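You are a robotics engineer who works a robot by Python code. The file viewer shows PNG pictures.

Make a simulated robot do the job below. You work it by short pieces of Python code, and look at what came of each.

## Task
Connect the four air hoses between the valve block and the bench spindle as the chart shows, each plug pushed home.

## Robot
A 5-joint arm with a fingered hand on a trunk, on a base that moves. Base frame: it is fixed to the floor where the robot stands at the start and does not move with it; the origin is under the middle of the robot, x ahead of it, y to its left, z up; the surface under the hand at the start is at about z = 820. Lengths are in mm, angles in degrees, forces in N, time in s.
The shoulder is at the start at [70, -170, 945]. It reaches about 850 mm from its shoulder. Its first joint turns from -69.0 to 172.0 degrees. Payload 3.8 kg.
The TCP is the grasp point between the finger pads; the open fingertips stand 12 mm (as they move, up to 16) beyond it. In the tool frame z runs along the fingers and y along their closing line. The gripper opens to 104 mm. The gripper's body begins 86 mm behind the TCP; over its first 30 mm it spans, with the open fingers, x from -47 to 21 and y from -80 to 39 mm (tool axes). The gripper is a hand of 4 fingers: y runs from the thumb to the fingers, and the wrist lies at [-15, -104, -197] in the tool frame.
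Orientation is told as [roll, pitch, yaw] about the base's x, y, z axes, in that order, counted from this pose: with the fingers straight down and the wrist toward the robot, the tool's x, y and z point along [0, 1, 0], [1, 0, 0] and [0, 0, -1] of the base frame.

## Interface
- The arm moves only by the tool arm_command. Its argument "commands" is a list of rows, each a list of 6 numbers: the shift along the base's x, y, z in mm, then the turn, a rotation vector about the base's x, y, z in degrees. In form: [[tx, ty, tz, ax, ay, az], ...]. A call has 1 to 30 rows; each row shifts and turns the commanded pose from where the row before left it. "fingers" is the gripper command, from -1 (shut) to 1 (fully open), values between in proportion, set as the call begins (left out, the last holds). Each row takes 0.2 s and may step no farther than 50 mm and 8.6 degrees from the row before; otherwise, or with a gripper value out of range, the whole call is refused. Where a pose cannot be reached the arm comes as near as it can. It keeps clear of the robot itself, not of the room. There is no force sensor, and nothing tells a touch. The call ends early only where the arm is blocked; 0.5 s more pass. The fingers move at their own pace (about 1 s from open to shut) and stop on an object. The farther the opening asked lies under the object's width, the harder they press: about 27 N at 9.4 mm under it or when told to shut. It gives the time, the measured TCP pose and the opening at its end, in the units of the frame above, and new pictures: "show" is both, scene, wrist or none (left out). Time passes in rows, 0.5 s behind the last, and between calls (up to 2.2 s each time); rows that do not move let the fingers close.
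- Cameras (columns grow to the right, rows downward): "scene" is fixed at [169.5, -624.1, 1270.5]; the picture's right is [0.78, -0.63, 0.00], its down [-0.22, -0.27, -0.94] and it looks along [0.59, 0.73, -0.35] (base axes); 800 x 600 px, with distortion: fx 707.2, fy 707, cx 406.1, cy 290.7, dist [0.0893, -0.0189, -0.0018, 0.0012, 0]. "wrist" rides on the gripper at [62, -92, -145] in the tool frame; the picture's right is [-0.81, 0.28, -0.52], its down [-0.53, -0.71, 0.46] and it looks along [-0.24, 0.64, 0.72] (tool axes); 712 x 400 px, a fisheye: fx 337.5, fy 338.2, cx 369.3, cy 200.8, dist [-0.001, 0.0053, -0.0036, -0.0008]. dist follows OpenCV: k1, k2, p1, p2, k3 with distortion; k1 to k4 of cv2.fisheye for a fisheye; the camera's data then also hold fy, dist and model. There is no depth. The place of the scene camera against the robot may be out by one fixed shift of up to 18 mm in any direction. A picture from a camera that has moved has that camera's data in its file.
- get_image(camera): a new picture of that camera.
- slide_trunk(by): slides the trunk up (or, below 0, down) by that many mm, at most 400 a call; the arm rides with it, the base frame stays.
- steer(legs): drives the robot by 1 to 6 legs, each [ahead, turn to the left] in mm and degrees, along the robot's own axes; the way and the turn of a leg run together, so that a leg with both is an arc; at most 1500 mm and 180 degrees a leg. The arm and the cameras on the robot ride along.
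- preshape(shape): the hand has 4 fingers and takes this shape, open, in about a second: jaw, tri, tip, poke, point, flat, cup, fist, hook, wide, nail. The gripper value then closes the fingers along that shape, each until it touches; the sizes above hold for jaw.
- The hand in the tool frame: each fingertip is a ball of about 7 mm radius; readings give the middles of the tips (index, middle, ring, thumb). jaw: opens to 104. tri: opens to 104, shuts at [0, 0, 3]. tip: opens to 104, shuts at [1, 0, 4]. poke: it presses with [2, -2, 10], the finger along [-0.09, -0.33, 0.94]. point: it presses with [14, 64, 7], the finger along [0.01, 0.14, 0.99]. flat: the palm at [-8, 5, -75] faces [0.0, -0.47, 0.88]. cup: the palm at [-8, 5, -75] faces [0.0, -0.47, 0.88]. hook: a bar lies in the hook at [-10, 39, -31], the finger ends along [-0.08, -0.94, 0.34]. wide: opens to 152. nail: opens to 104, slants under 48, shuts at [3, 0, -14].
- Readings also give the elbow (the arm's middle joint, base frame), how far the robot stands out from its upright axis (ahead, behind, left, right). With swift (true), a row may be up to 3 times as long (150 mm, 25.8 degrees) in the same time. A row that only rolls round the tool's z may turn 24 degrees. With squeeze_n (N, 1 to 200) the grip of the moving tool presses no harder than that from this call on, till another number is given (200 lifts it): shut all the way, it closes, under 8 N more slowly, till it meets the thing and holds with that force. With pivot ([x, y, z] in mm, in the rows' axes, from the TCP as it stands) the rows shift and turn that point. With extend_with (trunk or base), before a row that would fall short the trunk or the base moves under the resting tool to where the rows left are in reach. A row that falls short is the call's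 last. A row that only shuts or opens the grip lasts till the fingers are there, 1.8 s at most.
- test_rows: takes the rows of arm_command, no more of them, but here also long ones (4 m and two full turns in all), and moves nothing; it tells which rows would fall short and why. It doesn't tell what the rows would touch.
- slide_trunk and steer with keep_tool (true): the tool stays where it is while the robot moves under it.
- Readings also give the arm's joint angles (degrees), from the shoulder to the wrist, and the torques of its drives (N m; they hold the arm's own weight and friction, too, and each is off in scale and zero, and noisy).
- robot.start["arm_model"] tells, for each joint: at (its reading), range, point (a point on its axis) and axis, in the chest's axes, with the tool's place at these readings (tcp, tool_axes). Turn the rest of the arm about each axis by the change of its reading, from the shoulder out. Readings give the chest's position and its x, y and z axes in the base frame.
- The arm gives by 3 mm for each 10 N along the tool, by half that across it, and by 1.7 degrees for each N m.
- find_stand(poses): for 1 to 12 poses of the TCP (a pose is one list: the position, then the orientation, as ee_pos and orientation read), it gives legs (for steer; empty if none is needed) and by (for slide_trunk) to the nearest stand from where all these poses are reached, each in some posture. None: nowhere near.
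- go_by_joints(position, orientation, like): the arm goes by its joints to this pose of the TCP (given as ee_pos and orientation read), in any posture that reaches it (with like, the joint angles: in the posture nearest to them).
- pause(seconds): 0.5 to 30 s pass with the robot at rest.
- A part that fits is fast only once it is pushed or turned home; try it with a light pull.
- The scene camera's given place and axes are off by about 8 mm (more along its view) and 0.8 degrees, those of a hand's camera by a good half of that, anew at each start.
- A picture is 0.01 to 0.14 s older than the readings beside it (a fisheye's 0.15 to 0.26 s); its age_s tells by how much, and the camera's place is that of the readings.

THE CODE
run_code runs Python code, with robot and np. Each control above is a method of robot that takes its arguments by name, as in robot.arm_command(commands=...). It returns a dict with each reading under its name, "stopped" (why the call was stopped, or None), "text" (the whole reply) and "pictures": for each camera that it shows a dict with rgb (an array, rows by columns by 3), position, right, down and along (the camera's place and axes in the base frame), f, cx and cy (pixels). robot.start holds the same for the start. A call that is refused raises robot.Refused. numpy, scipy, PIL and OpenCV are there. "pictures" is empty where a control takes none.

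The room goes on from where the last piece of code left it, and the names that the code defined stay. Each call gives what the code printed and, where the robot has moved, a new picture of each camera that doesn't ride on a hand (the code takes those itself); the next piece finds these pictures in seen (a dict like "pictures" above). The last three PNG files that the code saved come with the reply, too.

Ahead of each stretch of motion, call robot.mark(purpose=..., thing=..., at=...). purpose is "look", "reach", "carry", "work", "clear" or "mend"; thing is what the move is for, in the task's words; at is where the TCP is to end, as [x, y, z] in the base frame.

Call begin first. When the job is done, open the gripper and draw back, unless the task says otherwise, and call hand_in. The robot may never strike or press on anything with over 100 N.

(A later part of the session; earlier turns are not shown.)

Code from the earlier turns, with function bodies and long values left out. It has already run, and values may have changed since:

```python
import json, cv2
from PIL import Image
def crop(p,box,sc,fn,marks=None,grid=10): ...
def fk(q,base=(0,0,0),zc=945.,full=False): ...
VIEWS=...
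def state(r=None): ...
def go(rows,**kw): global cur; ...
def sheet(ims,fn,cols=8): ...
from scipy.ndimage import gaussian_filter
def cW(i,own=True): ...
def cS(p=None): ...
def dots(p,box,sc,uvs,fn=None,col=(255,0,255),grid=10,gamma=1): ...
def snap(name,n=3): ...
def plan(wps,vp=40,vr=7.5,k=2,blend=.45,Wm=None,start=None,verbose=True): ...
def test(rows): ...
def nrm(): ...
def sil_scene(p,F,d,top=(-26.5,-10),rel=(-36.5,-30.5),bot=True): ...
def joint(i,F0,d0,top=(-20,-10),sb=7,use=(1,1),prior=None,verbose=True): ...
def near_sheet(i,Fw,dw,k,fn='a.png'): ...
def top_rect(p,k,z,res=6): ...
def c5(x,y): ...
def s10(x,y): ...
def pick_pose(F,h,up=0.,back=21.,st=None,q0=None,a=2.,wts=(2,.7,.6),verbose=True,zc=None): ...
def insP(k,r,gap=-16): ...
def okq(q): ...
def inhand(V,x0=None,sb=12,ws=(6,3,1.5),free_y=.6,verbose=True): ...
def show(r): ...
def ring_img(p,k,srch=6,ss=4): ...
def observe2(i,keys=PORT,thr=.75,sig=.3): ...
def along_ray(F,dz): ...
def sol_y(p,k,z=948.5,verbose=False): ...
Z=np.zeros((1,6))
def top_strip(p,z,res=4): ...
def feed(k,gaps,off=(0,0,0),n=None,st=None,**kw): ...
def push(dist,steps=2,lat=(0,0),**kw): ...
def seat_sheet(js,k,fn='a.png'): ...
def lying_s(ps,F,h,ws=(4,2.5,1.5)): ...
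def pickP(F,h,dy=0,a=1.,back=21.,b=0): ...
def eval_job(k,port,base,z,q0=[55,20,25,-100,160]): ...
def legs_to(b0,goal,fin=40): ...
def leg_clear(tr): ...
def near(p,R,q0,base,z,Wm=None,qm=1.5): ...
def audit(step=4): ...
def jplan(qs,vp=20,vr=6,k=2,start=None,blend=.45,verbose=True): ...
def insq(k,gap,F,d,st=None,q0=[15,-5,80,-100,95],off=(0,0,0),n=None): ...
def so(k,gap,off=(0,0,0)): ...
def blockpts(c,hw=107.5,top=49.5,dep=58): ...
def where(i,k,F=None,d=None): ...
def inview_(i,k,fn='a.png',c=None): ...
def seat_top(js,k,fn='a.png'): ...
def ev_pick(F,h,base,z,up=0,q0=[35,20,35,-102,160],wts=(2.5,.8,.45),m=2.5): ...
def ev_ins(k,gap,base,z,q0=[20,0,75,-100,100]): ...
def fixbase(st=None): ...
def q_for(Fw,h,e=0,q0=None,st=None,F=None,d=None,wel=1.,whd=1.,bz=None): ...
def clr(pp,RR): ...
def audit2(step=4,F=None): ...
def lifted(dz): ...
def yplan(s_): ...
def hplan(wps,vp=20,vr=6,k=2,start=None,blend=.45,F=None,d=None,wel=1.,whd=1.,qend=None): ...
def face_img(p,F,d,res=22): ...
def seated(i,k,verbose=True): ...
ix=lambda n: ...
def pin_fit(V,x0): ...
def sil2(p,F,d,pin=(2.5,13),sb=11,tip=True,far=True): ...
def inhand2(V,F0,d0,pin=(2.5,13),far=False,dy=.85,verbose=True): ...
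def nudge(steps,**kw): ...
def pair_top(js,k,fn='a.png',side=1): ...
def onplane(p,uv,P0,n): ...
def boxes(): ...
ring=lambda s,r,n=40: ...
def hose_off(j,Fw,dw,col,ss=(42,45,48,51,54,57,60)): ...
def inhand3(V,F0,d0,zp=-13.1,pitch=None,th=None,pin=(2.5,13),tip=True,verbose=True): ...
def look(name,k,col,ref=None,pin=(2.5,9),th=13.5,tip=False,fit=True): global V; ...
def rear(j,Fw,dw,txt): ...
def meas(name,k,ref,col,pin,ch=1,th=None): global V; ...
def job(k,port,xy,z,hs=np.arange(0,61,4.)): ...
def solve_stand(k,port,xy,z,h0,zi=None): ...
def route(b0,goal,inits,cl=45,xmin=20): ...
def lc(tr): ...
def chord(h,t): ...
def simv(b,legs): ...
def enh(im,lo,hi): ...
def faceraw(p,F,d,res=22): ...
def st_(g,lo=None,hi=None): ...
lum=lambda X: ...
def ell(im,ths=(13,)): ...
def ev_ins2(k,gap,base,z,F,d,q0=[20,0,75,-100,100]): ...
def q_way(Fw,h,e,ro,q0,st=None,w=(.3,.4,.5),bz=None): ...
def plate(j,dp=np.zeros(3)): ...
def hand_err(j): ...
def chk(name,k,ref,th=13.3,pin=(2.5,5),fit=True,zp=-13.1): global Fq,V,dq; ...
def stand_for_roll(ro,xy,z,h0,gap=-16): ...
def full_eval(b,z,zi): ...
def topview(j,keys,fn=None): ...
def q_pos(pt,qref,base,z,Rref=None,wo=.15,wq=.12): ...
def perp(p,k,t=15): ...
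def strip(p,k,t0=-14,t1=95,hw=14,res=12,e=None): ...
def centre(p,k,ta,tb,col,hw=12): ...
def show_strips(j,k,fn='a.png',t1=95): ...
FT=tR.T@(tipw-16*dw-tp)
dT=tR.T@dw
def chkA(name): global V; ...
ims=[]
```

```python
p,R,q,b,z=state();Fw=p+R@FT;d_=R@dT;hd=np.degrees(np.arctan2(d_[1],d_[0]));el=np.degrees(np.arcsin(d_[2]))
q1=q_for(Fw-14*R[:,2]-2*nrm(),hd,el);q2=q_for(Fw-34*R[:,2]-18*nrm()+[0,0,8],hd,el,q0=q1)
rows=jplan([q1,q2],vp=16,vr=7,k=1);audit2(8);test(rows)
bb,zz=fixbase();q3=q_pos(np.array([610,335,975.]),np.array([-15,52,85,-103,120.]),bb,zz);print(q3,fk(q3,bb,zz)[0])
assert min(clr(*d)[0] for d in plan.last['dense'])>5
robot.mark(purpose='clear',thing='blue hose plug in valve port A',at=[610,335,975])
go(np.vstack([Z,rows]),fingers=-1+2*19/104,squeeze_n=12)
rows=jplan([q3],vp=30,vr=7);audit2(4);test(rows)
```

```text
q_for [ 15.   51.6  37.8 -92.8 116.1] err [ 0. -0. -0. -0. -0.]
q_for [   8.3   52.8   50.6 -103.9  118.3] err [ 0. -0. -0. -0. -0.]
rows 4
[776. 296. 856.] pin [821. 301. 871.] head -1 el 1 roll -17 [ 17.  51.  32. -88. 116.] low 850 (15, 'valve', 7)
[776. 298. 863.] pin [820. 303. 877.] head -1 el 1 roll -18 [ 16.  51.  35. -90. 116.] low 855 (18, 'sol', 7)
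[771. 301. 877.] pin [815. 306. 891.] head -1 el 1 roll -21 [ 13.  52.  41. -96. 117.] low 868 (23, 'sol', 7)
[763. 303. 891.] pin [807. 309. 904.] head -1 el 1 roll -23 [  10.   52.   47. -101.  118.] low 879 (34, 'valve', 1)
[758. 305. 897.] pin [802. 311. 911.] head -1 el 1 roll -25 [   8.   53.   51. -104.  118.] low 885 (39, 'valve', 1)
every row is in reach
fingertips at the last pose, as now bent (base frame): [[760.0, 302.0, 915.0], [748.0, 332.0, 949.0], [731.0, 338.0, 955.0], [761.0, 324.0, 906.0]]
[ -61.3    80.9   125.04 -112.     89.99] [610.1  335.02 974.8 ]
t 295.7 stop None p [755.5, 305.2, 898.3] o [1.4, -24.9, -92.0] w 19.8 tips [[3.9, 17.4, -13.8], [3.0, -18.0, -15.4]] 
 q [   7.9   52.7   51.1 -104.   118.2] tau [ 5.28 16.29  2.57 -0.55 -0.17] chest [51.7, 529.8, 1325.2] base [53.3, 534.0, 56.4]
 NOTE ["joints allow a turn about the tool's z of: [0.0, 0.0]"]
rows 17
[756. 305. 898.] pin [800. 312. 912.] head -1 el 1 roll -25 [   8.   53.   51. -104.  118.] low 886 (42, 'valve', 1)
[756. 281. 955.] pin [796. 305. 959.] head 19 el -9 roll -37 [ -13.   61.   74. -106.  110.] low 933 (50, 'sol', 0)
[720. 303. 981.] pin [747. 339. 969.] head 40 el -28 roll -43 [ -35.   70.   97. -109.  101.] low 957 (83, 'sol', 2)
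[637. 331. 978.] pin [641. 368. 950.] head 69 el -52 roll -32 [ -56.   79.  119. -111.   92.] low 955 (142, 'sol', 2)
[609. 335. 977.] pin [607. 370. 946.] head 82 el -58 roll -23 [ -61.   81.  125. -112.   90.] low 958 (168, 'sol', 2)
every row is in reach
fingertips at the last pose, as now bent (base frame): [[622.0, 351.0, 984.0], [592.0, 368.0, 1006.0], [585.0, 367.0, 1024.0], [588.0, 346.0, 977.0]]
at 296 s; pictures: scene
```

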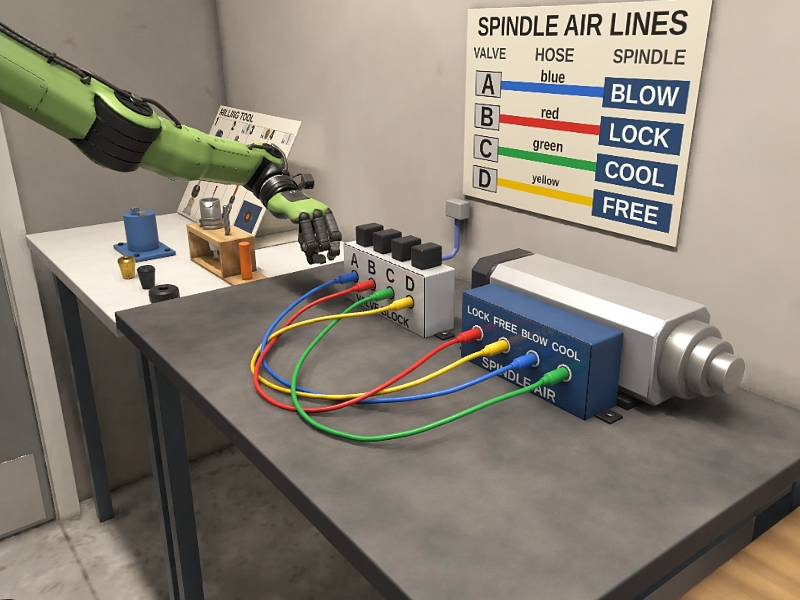

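```python
V=snap('afterA');j=len(VIEWS)-1;ps=cS(V['s']);pw=cW(j);ims=[]
for k in 'ABCD':
    for p in (ps,pw):
        im,T,C=strip(p,k,t0=-12,t1=50,hw=11,res=13);im=(255*(np.clip(im,0,255)/255.)**.7).astype(np.uint8).copy()
        for t in (0,28,38): X=int((50-t)*13);cv2.line(im,(X,0),(X,50),(255,0,255),1);cv2.line(im,(X,236),(X,286),(255,0,255),1)
        ims.append(im)
sheet(ims,'a.png',2)
Image.fromarray(V['p']['rgb']).resize((1424,800),Image.BICUBIC).save('b.png')
qq=q_way(np.array([700,340,915.]),22,-3,-22,state()[2],w=(.3,.3,.3));rows=jplan([qq],vp=24,vr=6);audit2(4);test(rows)
```

```text
q_way [ -24.9   56.    92.3 -112.   126.2] err [ 0.   0.1 -0.1] [  1.2   1.4 -11.4]
rows 7
[756. 305. 898.] pin [800. 312. 912.] head -1 el 1 roll -25 [   8.   53.   51. -104.  118.] low 886 (42, 'valve', 1)
[744. 306. 903.] pin [787. 319. 917.] head 6 el 2 roll -29 [  -2.   54.   64. -106.  121.] low 888 (53, 'valve', 2)
[721. 311. 905.] pin [762. 330. 917.] head 14 el 1 roll -32 [ -12.   55.   76. -109.  123.] low 887 (72, 'valve', 2)
[687. 319. 904.] pin [726. 343. 915.] head 21 el -1 roll -33 [ -22.   56.   89. -111.  126.] low 886 (101, 'valve', 2)
[677. 320. 904.] pin [715. 346. 915.] head 23 el -2 roll -33 [ -25.   56.   92. -112.  126.] low 886 (110, 'valve', 2)
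every row is in reach
fingertips at the last pose, as now bent (base frame): [[683.0, 316.0, 925.0], [659.0, 344.0, 941.0], [641.0, 345.0, 947.0], [672.0, 343.0, 906.0]]
at 296 s; pictures: scene, a.png, b.png
```

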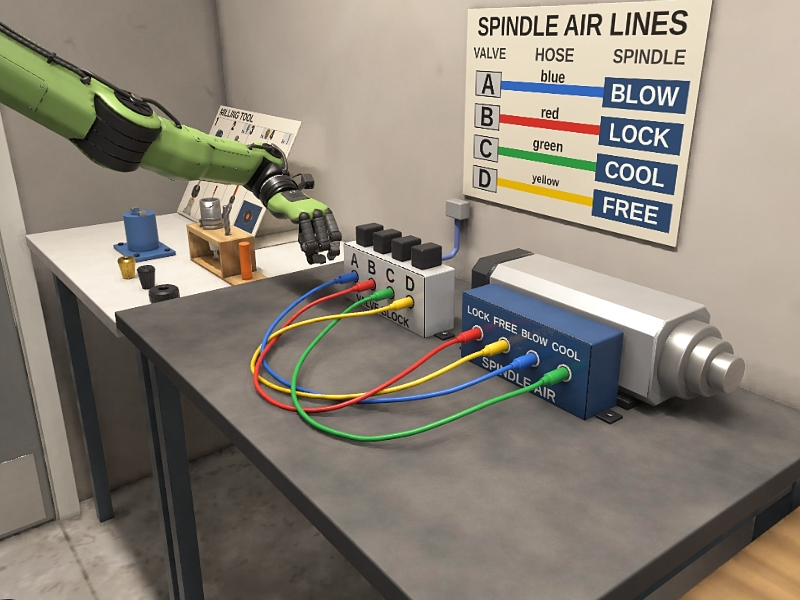

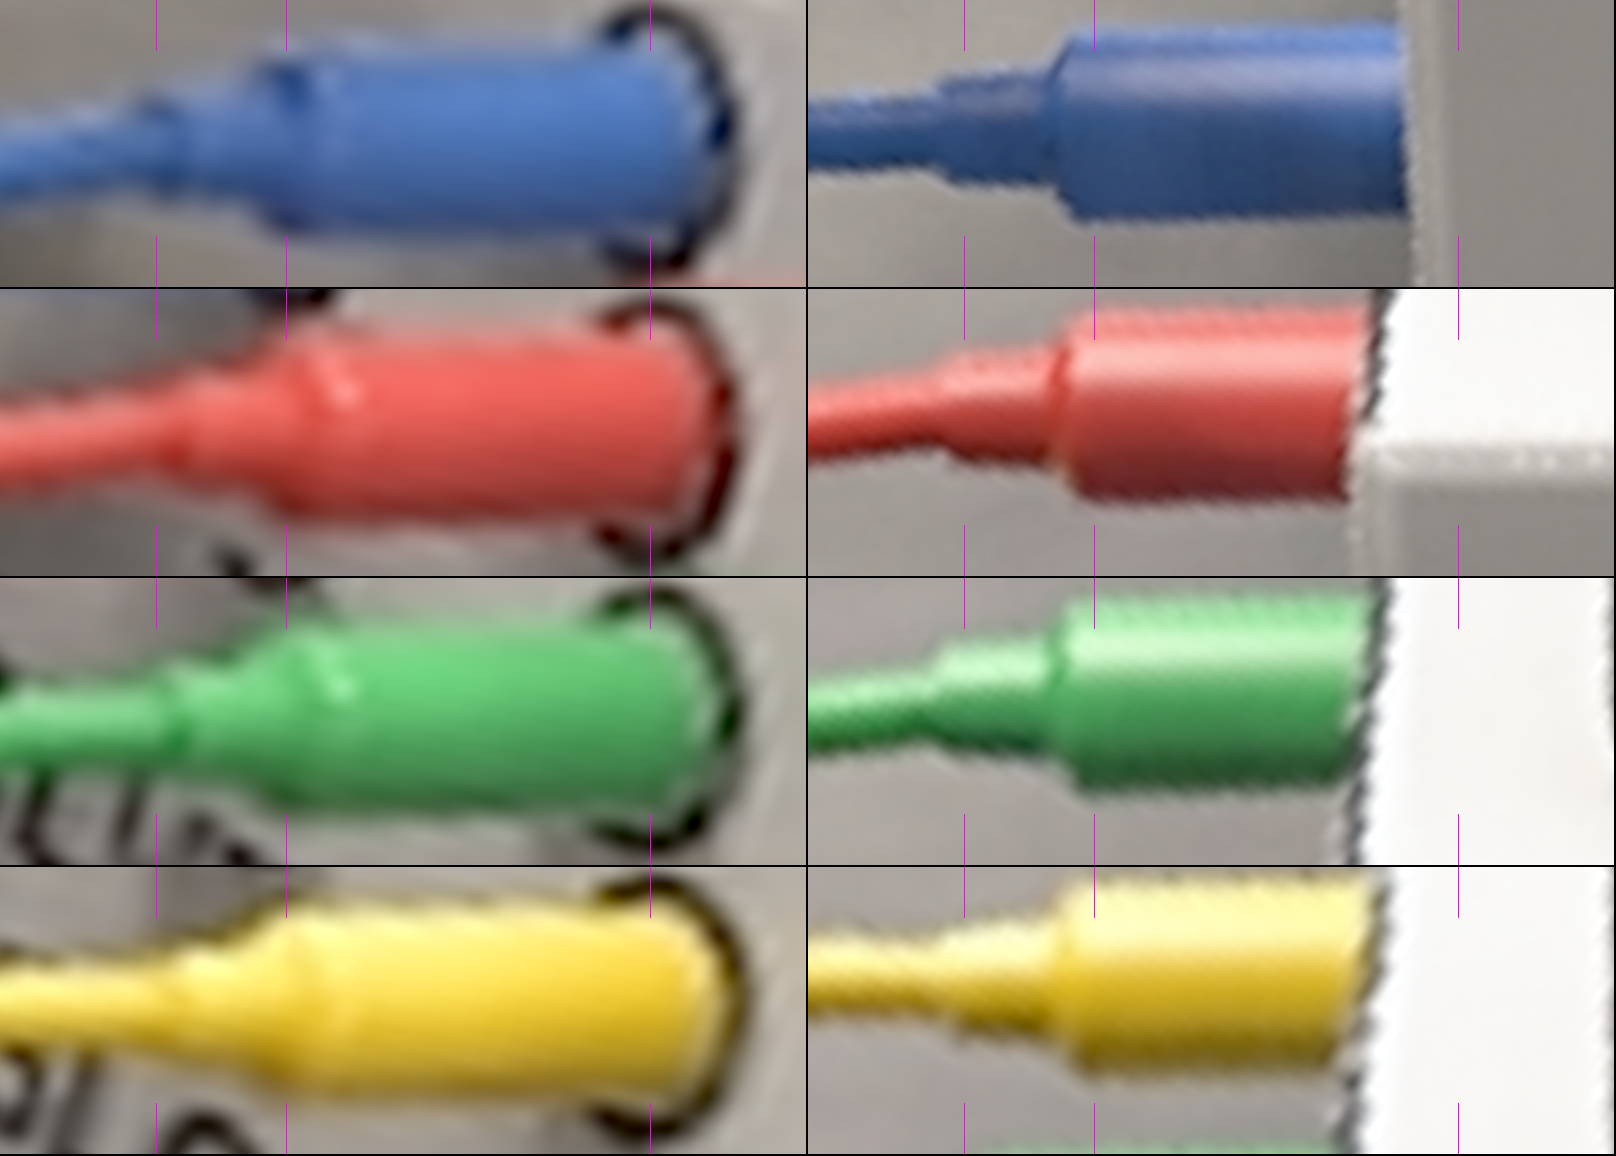

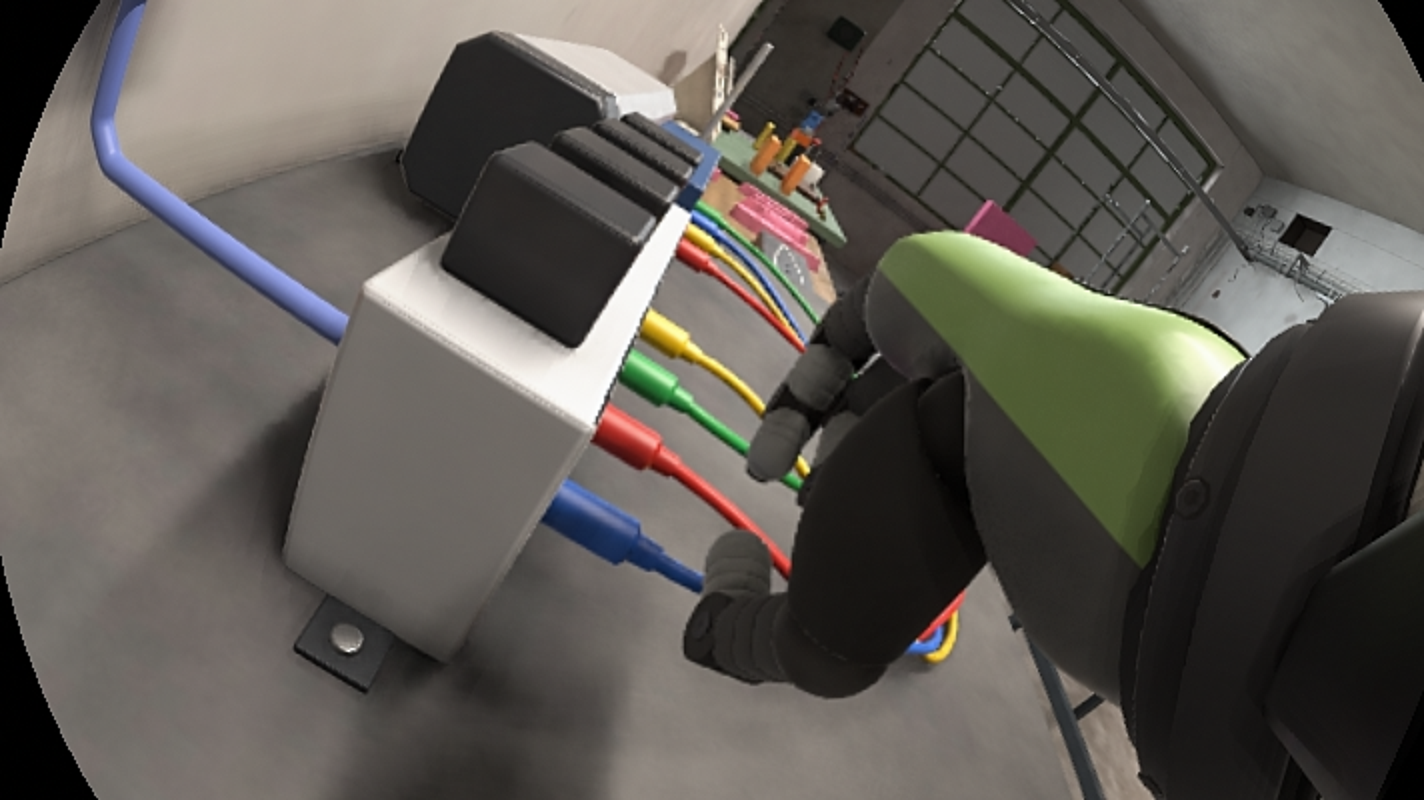

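```python
robot.mark(purpose='clear',thing='the four connected air hoses',at=[677,320,1014])
cur=robot.slide_trunk(by=110.);show(cur)
rows=jplan([qq],vp=24,vr=6);test(rows);go(rows,fingers=1,squeeze_n=200)
V=snap('final');j=len(VIEWS)-1;ps=cS(V['s'])
Image.fromarray(V['s']['rgb']).resize((1600,1200),Image.BICUBIC).save('b.png');Image.fromarray(V['p']['rgb']).resize((1424,800),Image.BICUBIC).save('c.png')
ims=[]
for k in ['A','BLOW','B','LOCK','C','COOL','D','FREE']:
    im,T,C=strip(ps,k,t0=-12,t1=50,hw=11,res=13);im=(255*(np.clip(im,0,255)/255.)**.8).astype(np.uint8).copy()
    for t in (0,28,38): X=int((50-t)*13);cv2.line(im,(X,0),(X,50),(255,0,255),1);cv2.line(im,(X,236),(X,286),(255,0,255),1)
    cv2.putText(im,k,(8,26),0,.8,(255,255,0),2);ims.append(im)
s0=robot.start['pictures']['scene']['rgb']
sheet(ims+[crop(s0,(20,90,420,330),2,None,None,100)[:286+190],crop(V['s']['rgb'],(20,90,420,330),2,None,None,100)[:286+190]][:0],'a.png',2)
```

```text
t 297.5 stop None p [756.3, 305.5, 1005.7] o [1.3, -24.8, -92.1] w 19.8 tips [[3.9, 17.4, -13.8], [2.9, -17.2, -15.0]] 
 q [   7.9   52.6   50.9 -103.9  118.2] tau [ 5.18 16.58  3.22 -0.67 -0.15] chest [52.2, 528.8, 1434.9] base [53.3, 534.0, 56.4]
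rows 7
every row is in reach
fingertips at the last pose, as now bent (base frame): [[684.0, 316.0, 1036.0], [659.0, 345.0, 1052.0], [641.0, 345.0, 1058.0], [672.0, 343.0, 1018.0]]
t 299.8 stop None p [679.1, 321.0, 1014.3] o [-1.2, -33.4, -67.0] w 97.1 tips [[0.1, 57.0, 2.6], [0.1, -59.4, 1.5]] 
 q [ -24.4   56.    92.  -112.2  125.7] tau [ 1.49 12.92  2.32 -0.72 -0.12] chest [51.7, 528.7, 1435.0] base [53.3, 534.0, 56.4]
 NOTE ["joints allow a turn about the tool's z of: [0.0, -10.0]"]
at 302 s; pictures: scene, b.png, c.png, a.png
```

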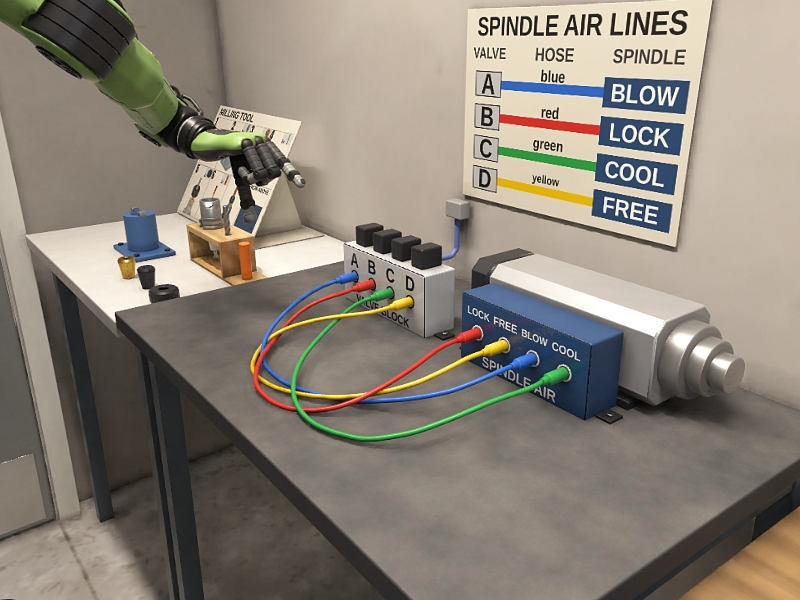

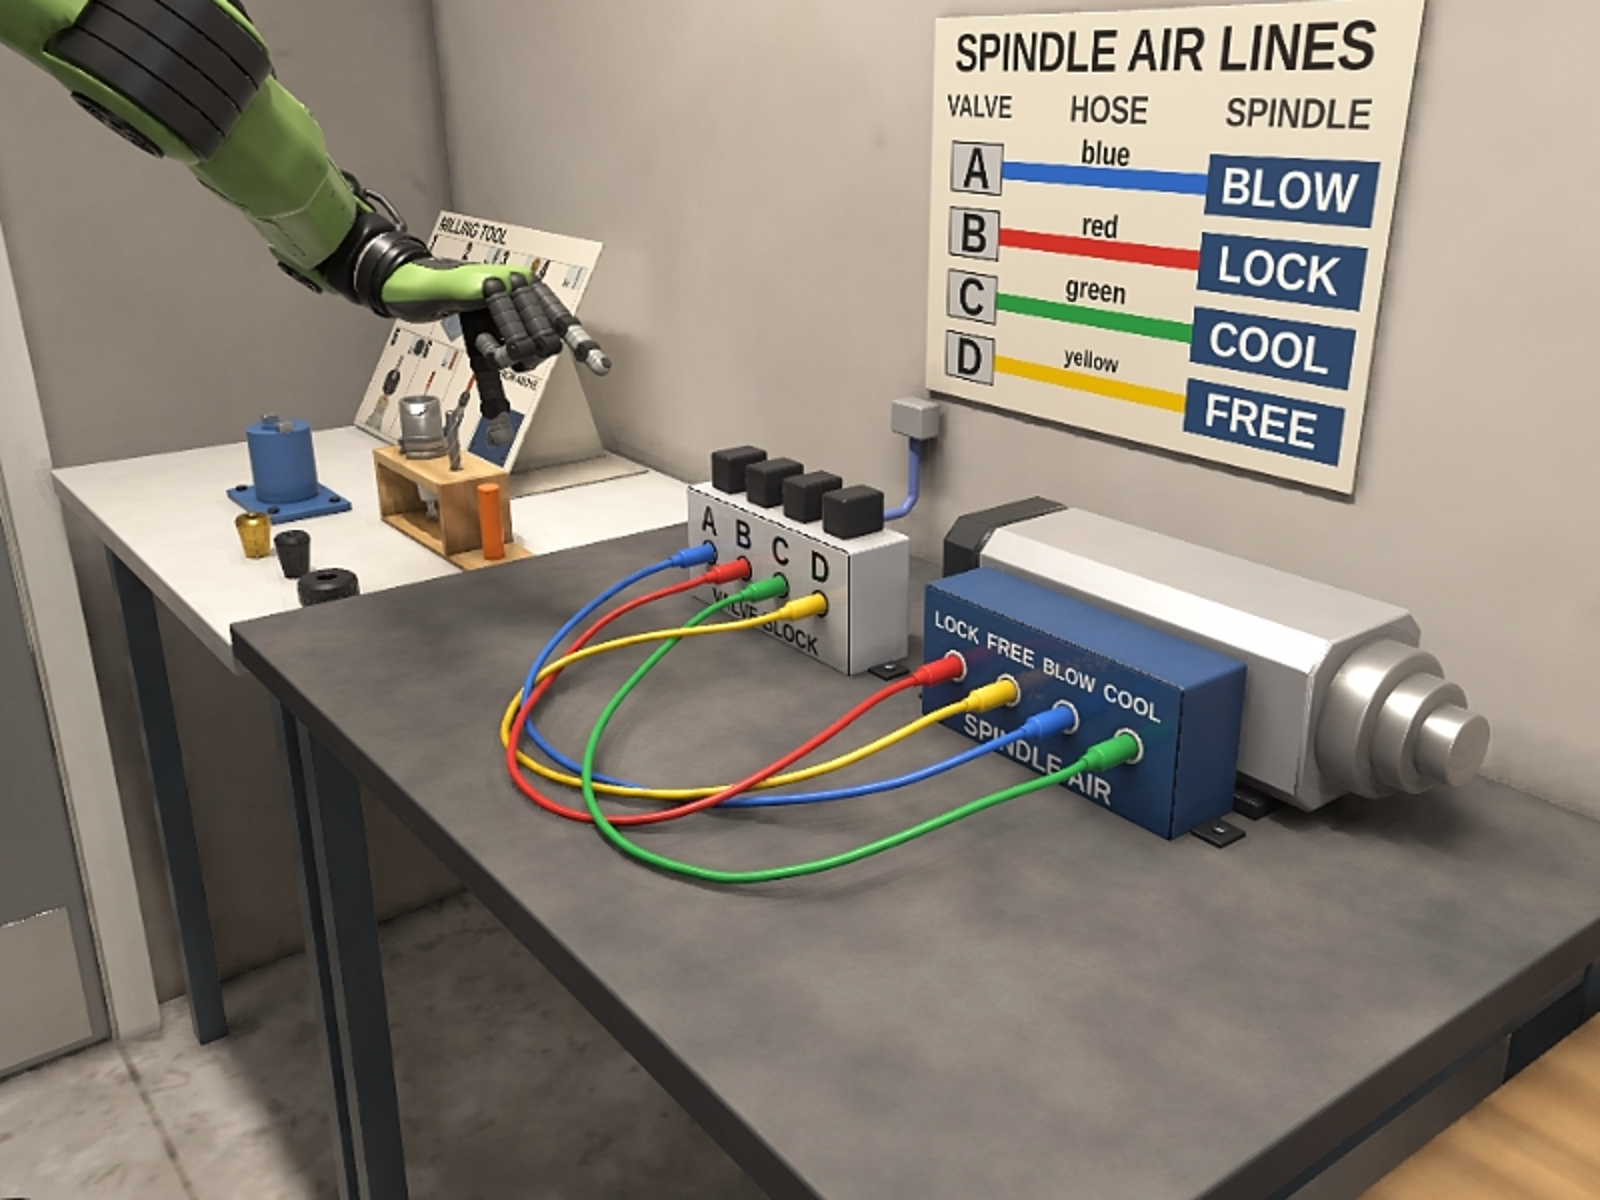

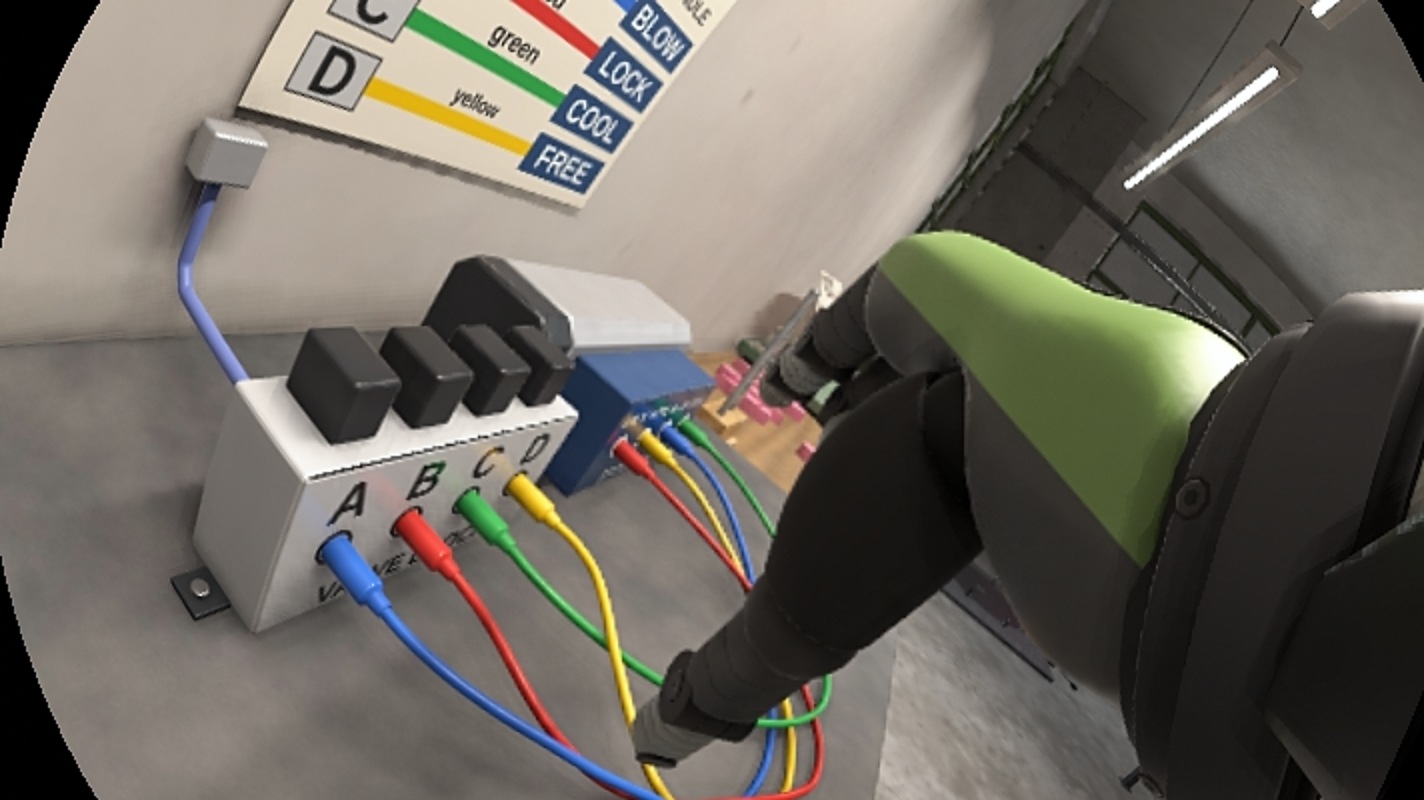

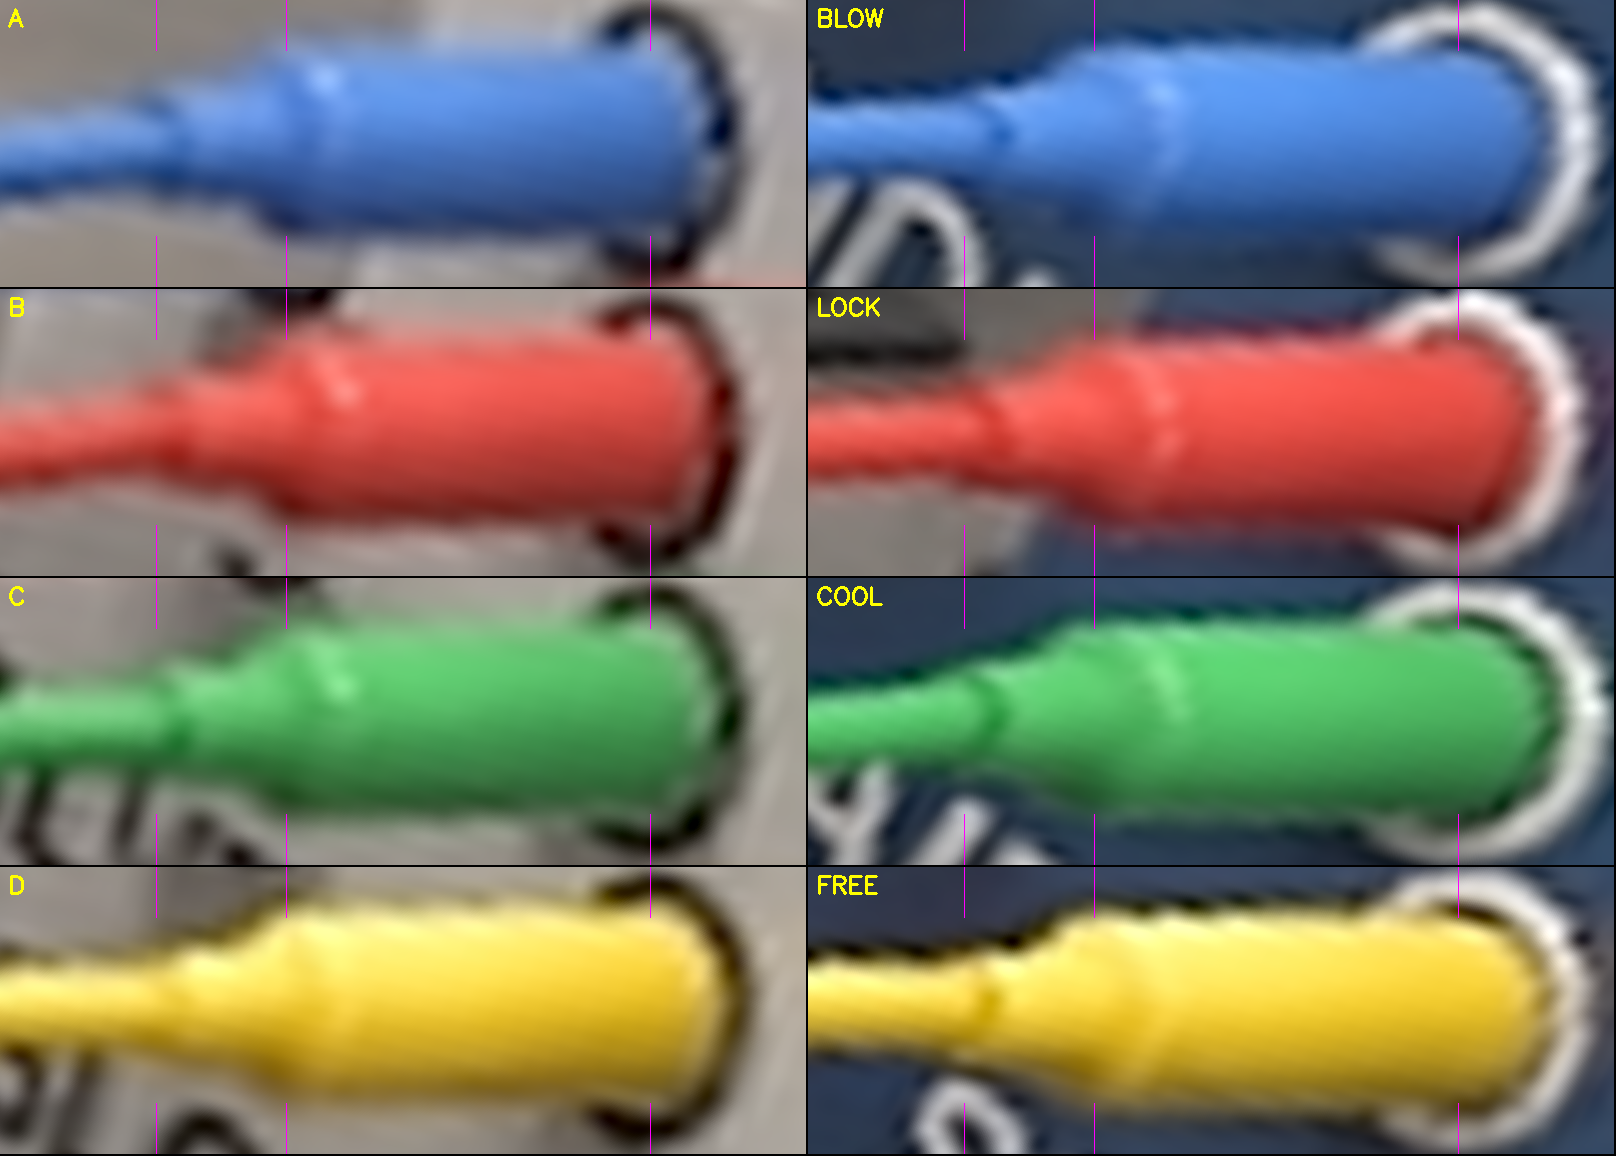

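```python
s0=robot.start['pictures']['scene']['rgb'];s1=V['s']['rgb']
sheet([s0,s1,np.clip(np.abs(gaussian_filter(s0.astype(float),(1,1,0))-gaussian_filter(s1.astype(float),(1,1,0)))*3,0,255).astype(np.uint8)],'a.png',2)
```

```text
at 302 s; pictures: a.png
```

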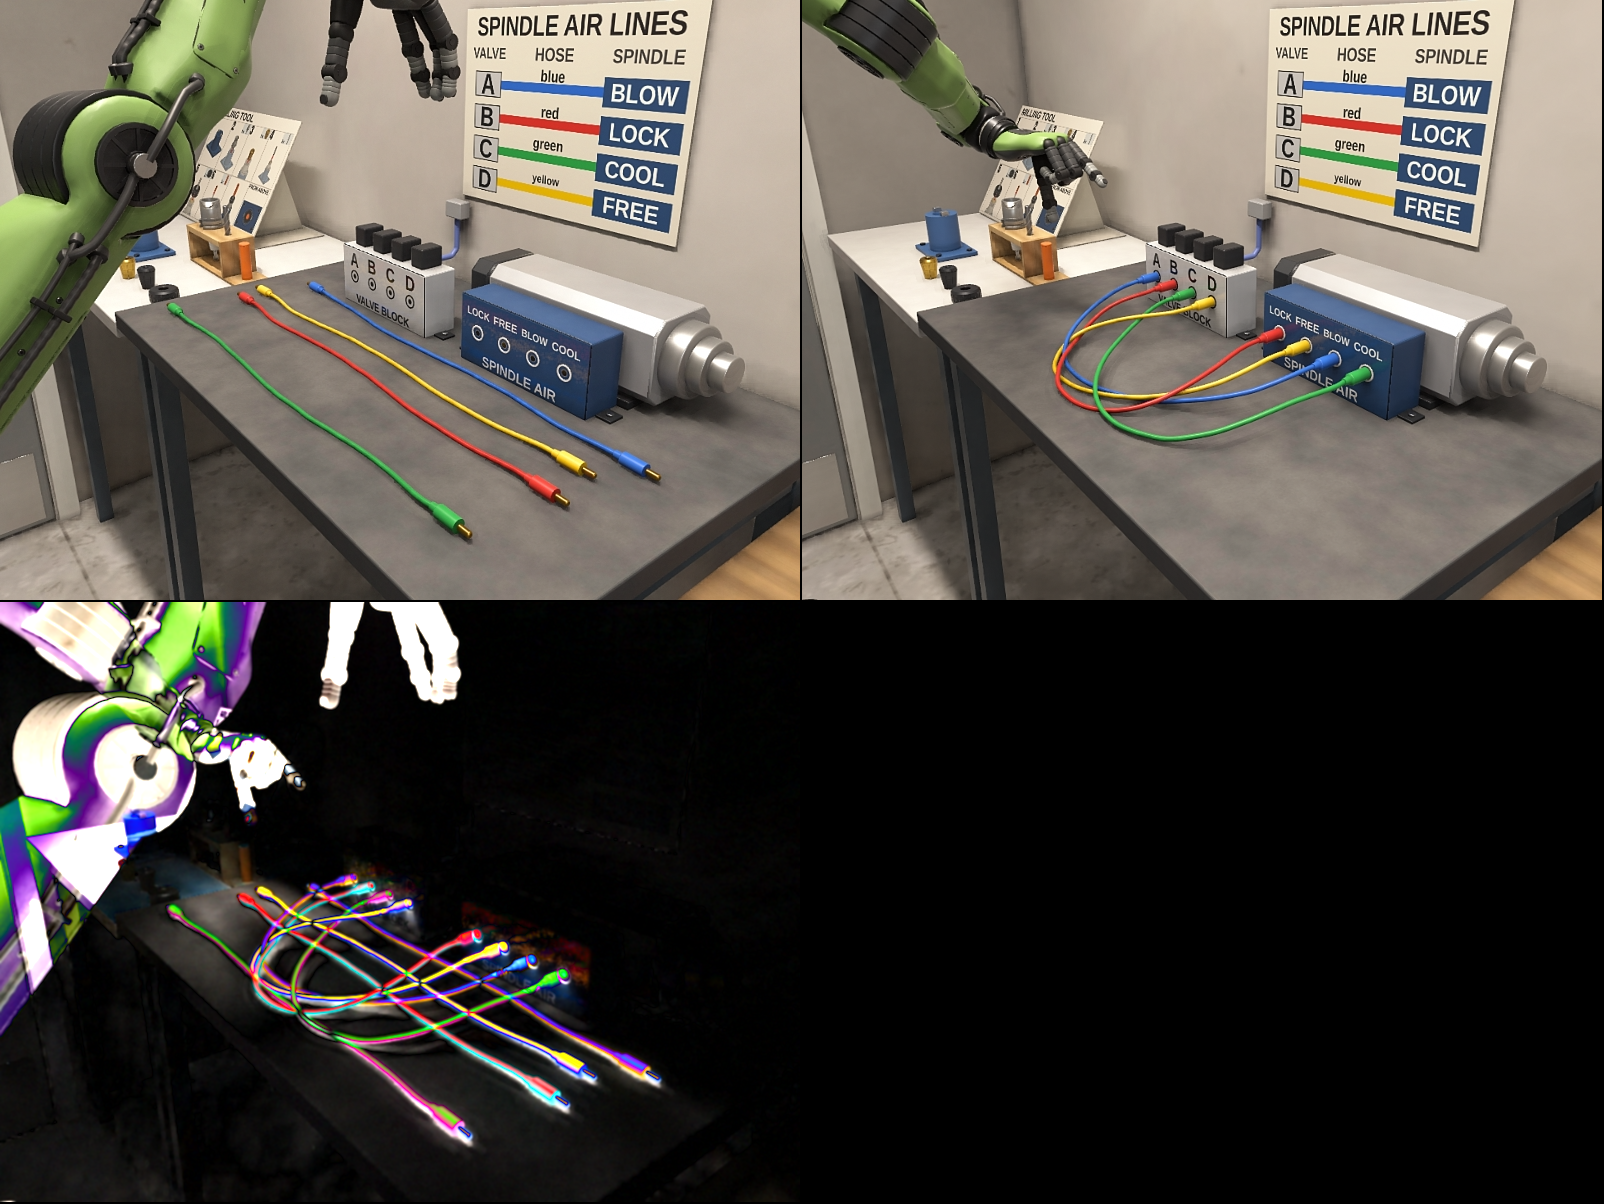

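Request:
hand_in()

```text
Handed in.
```

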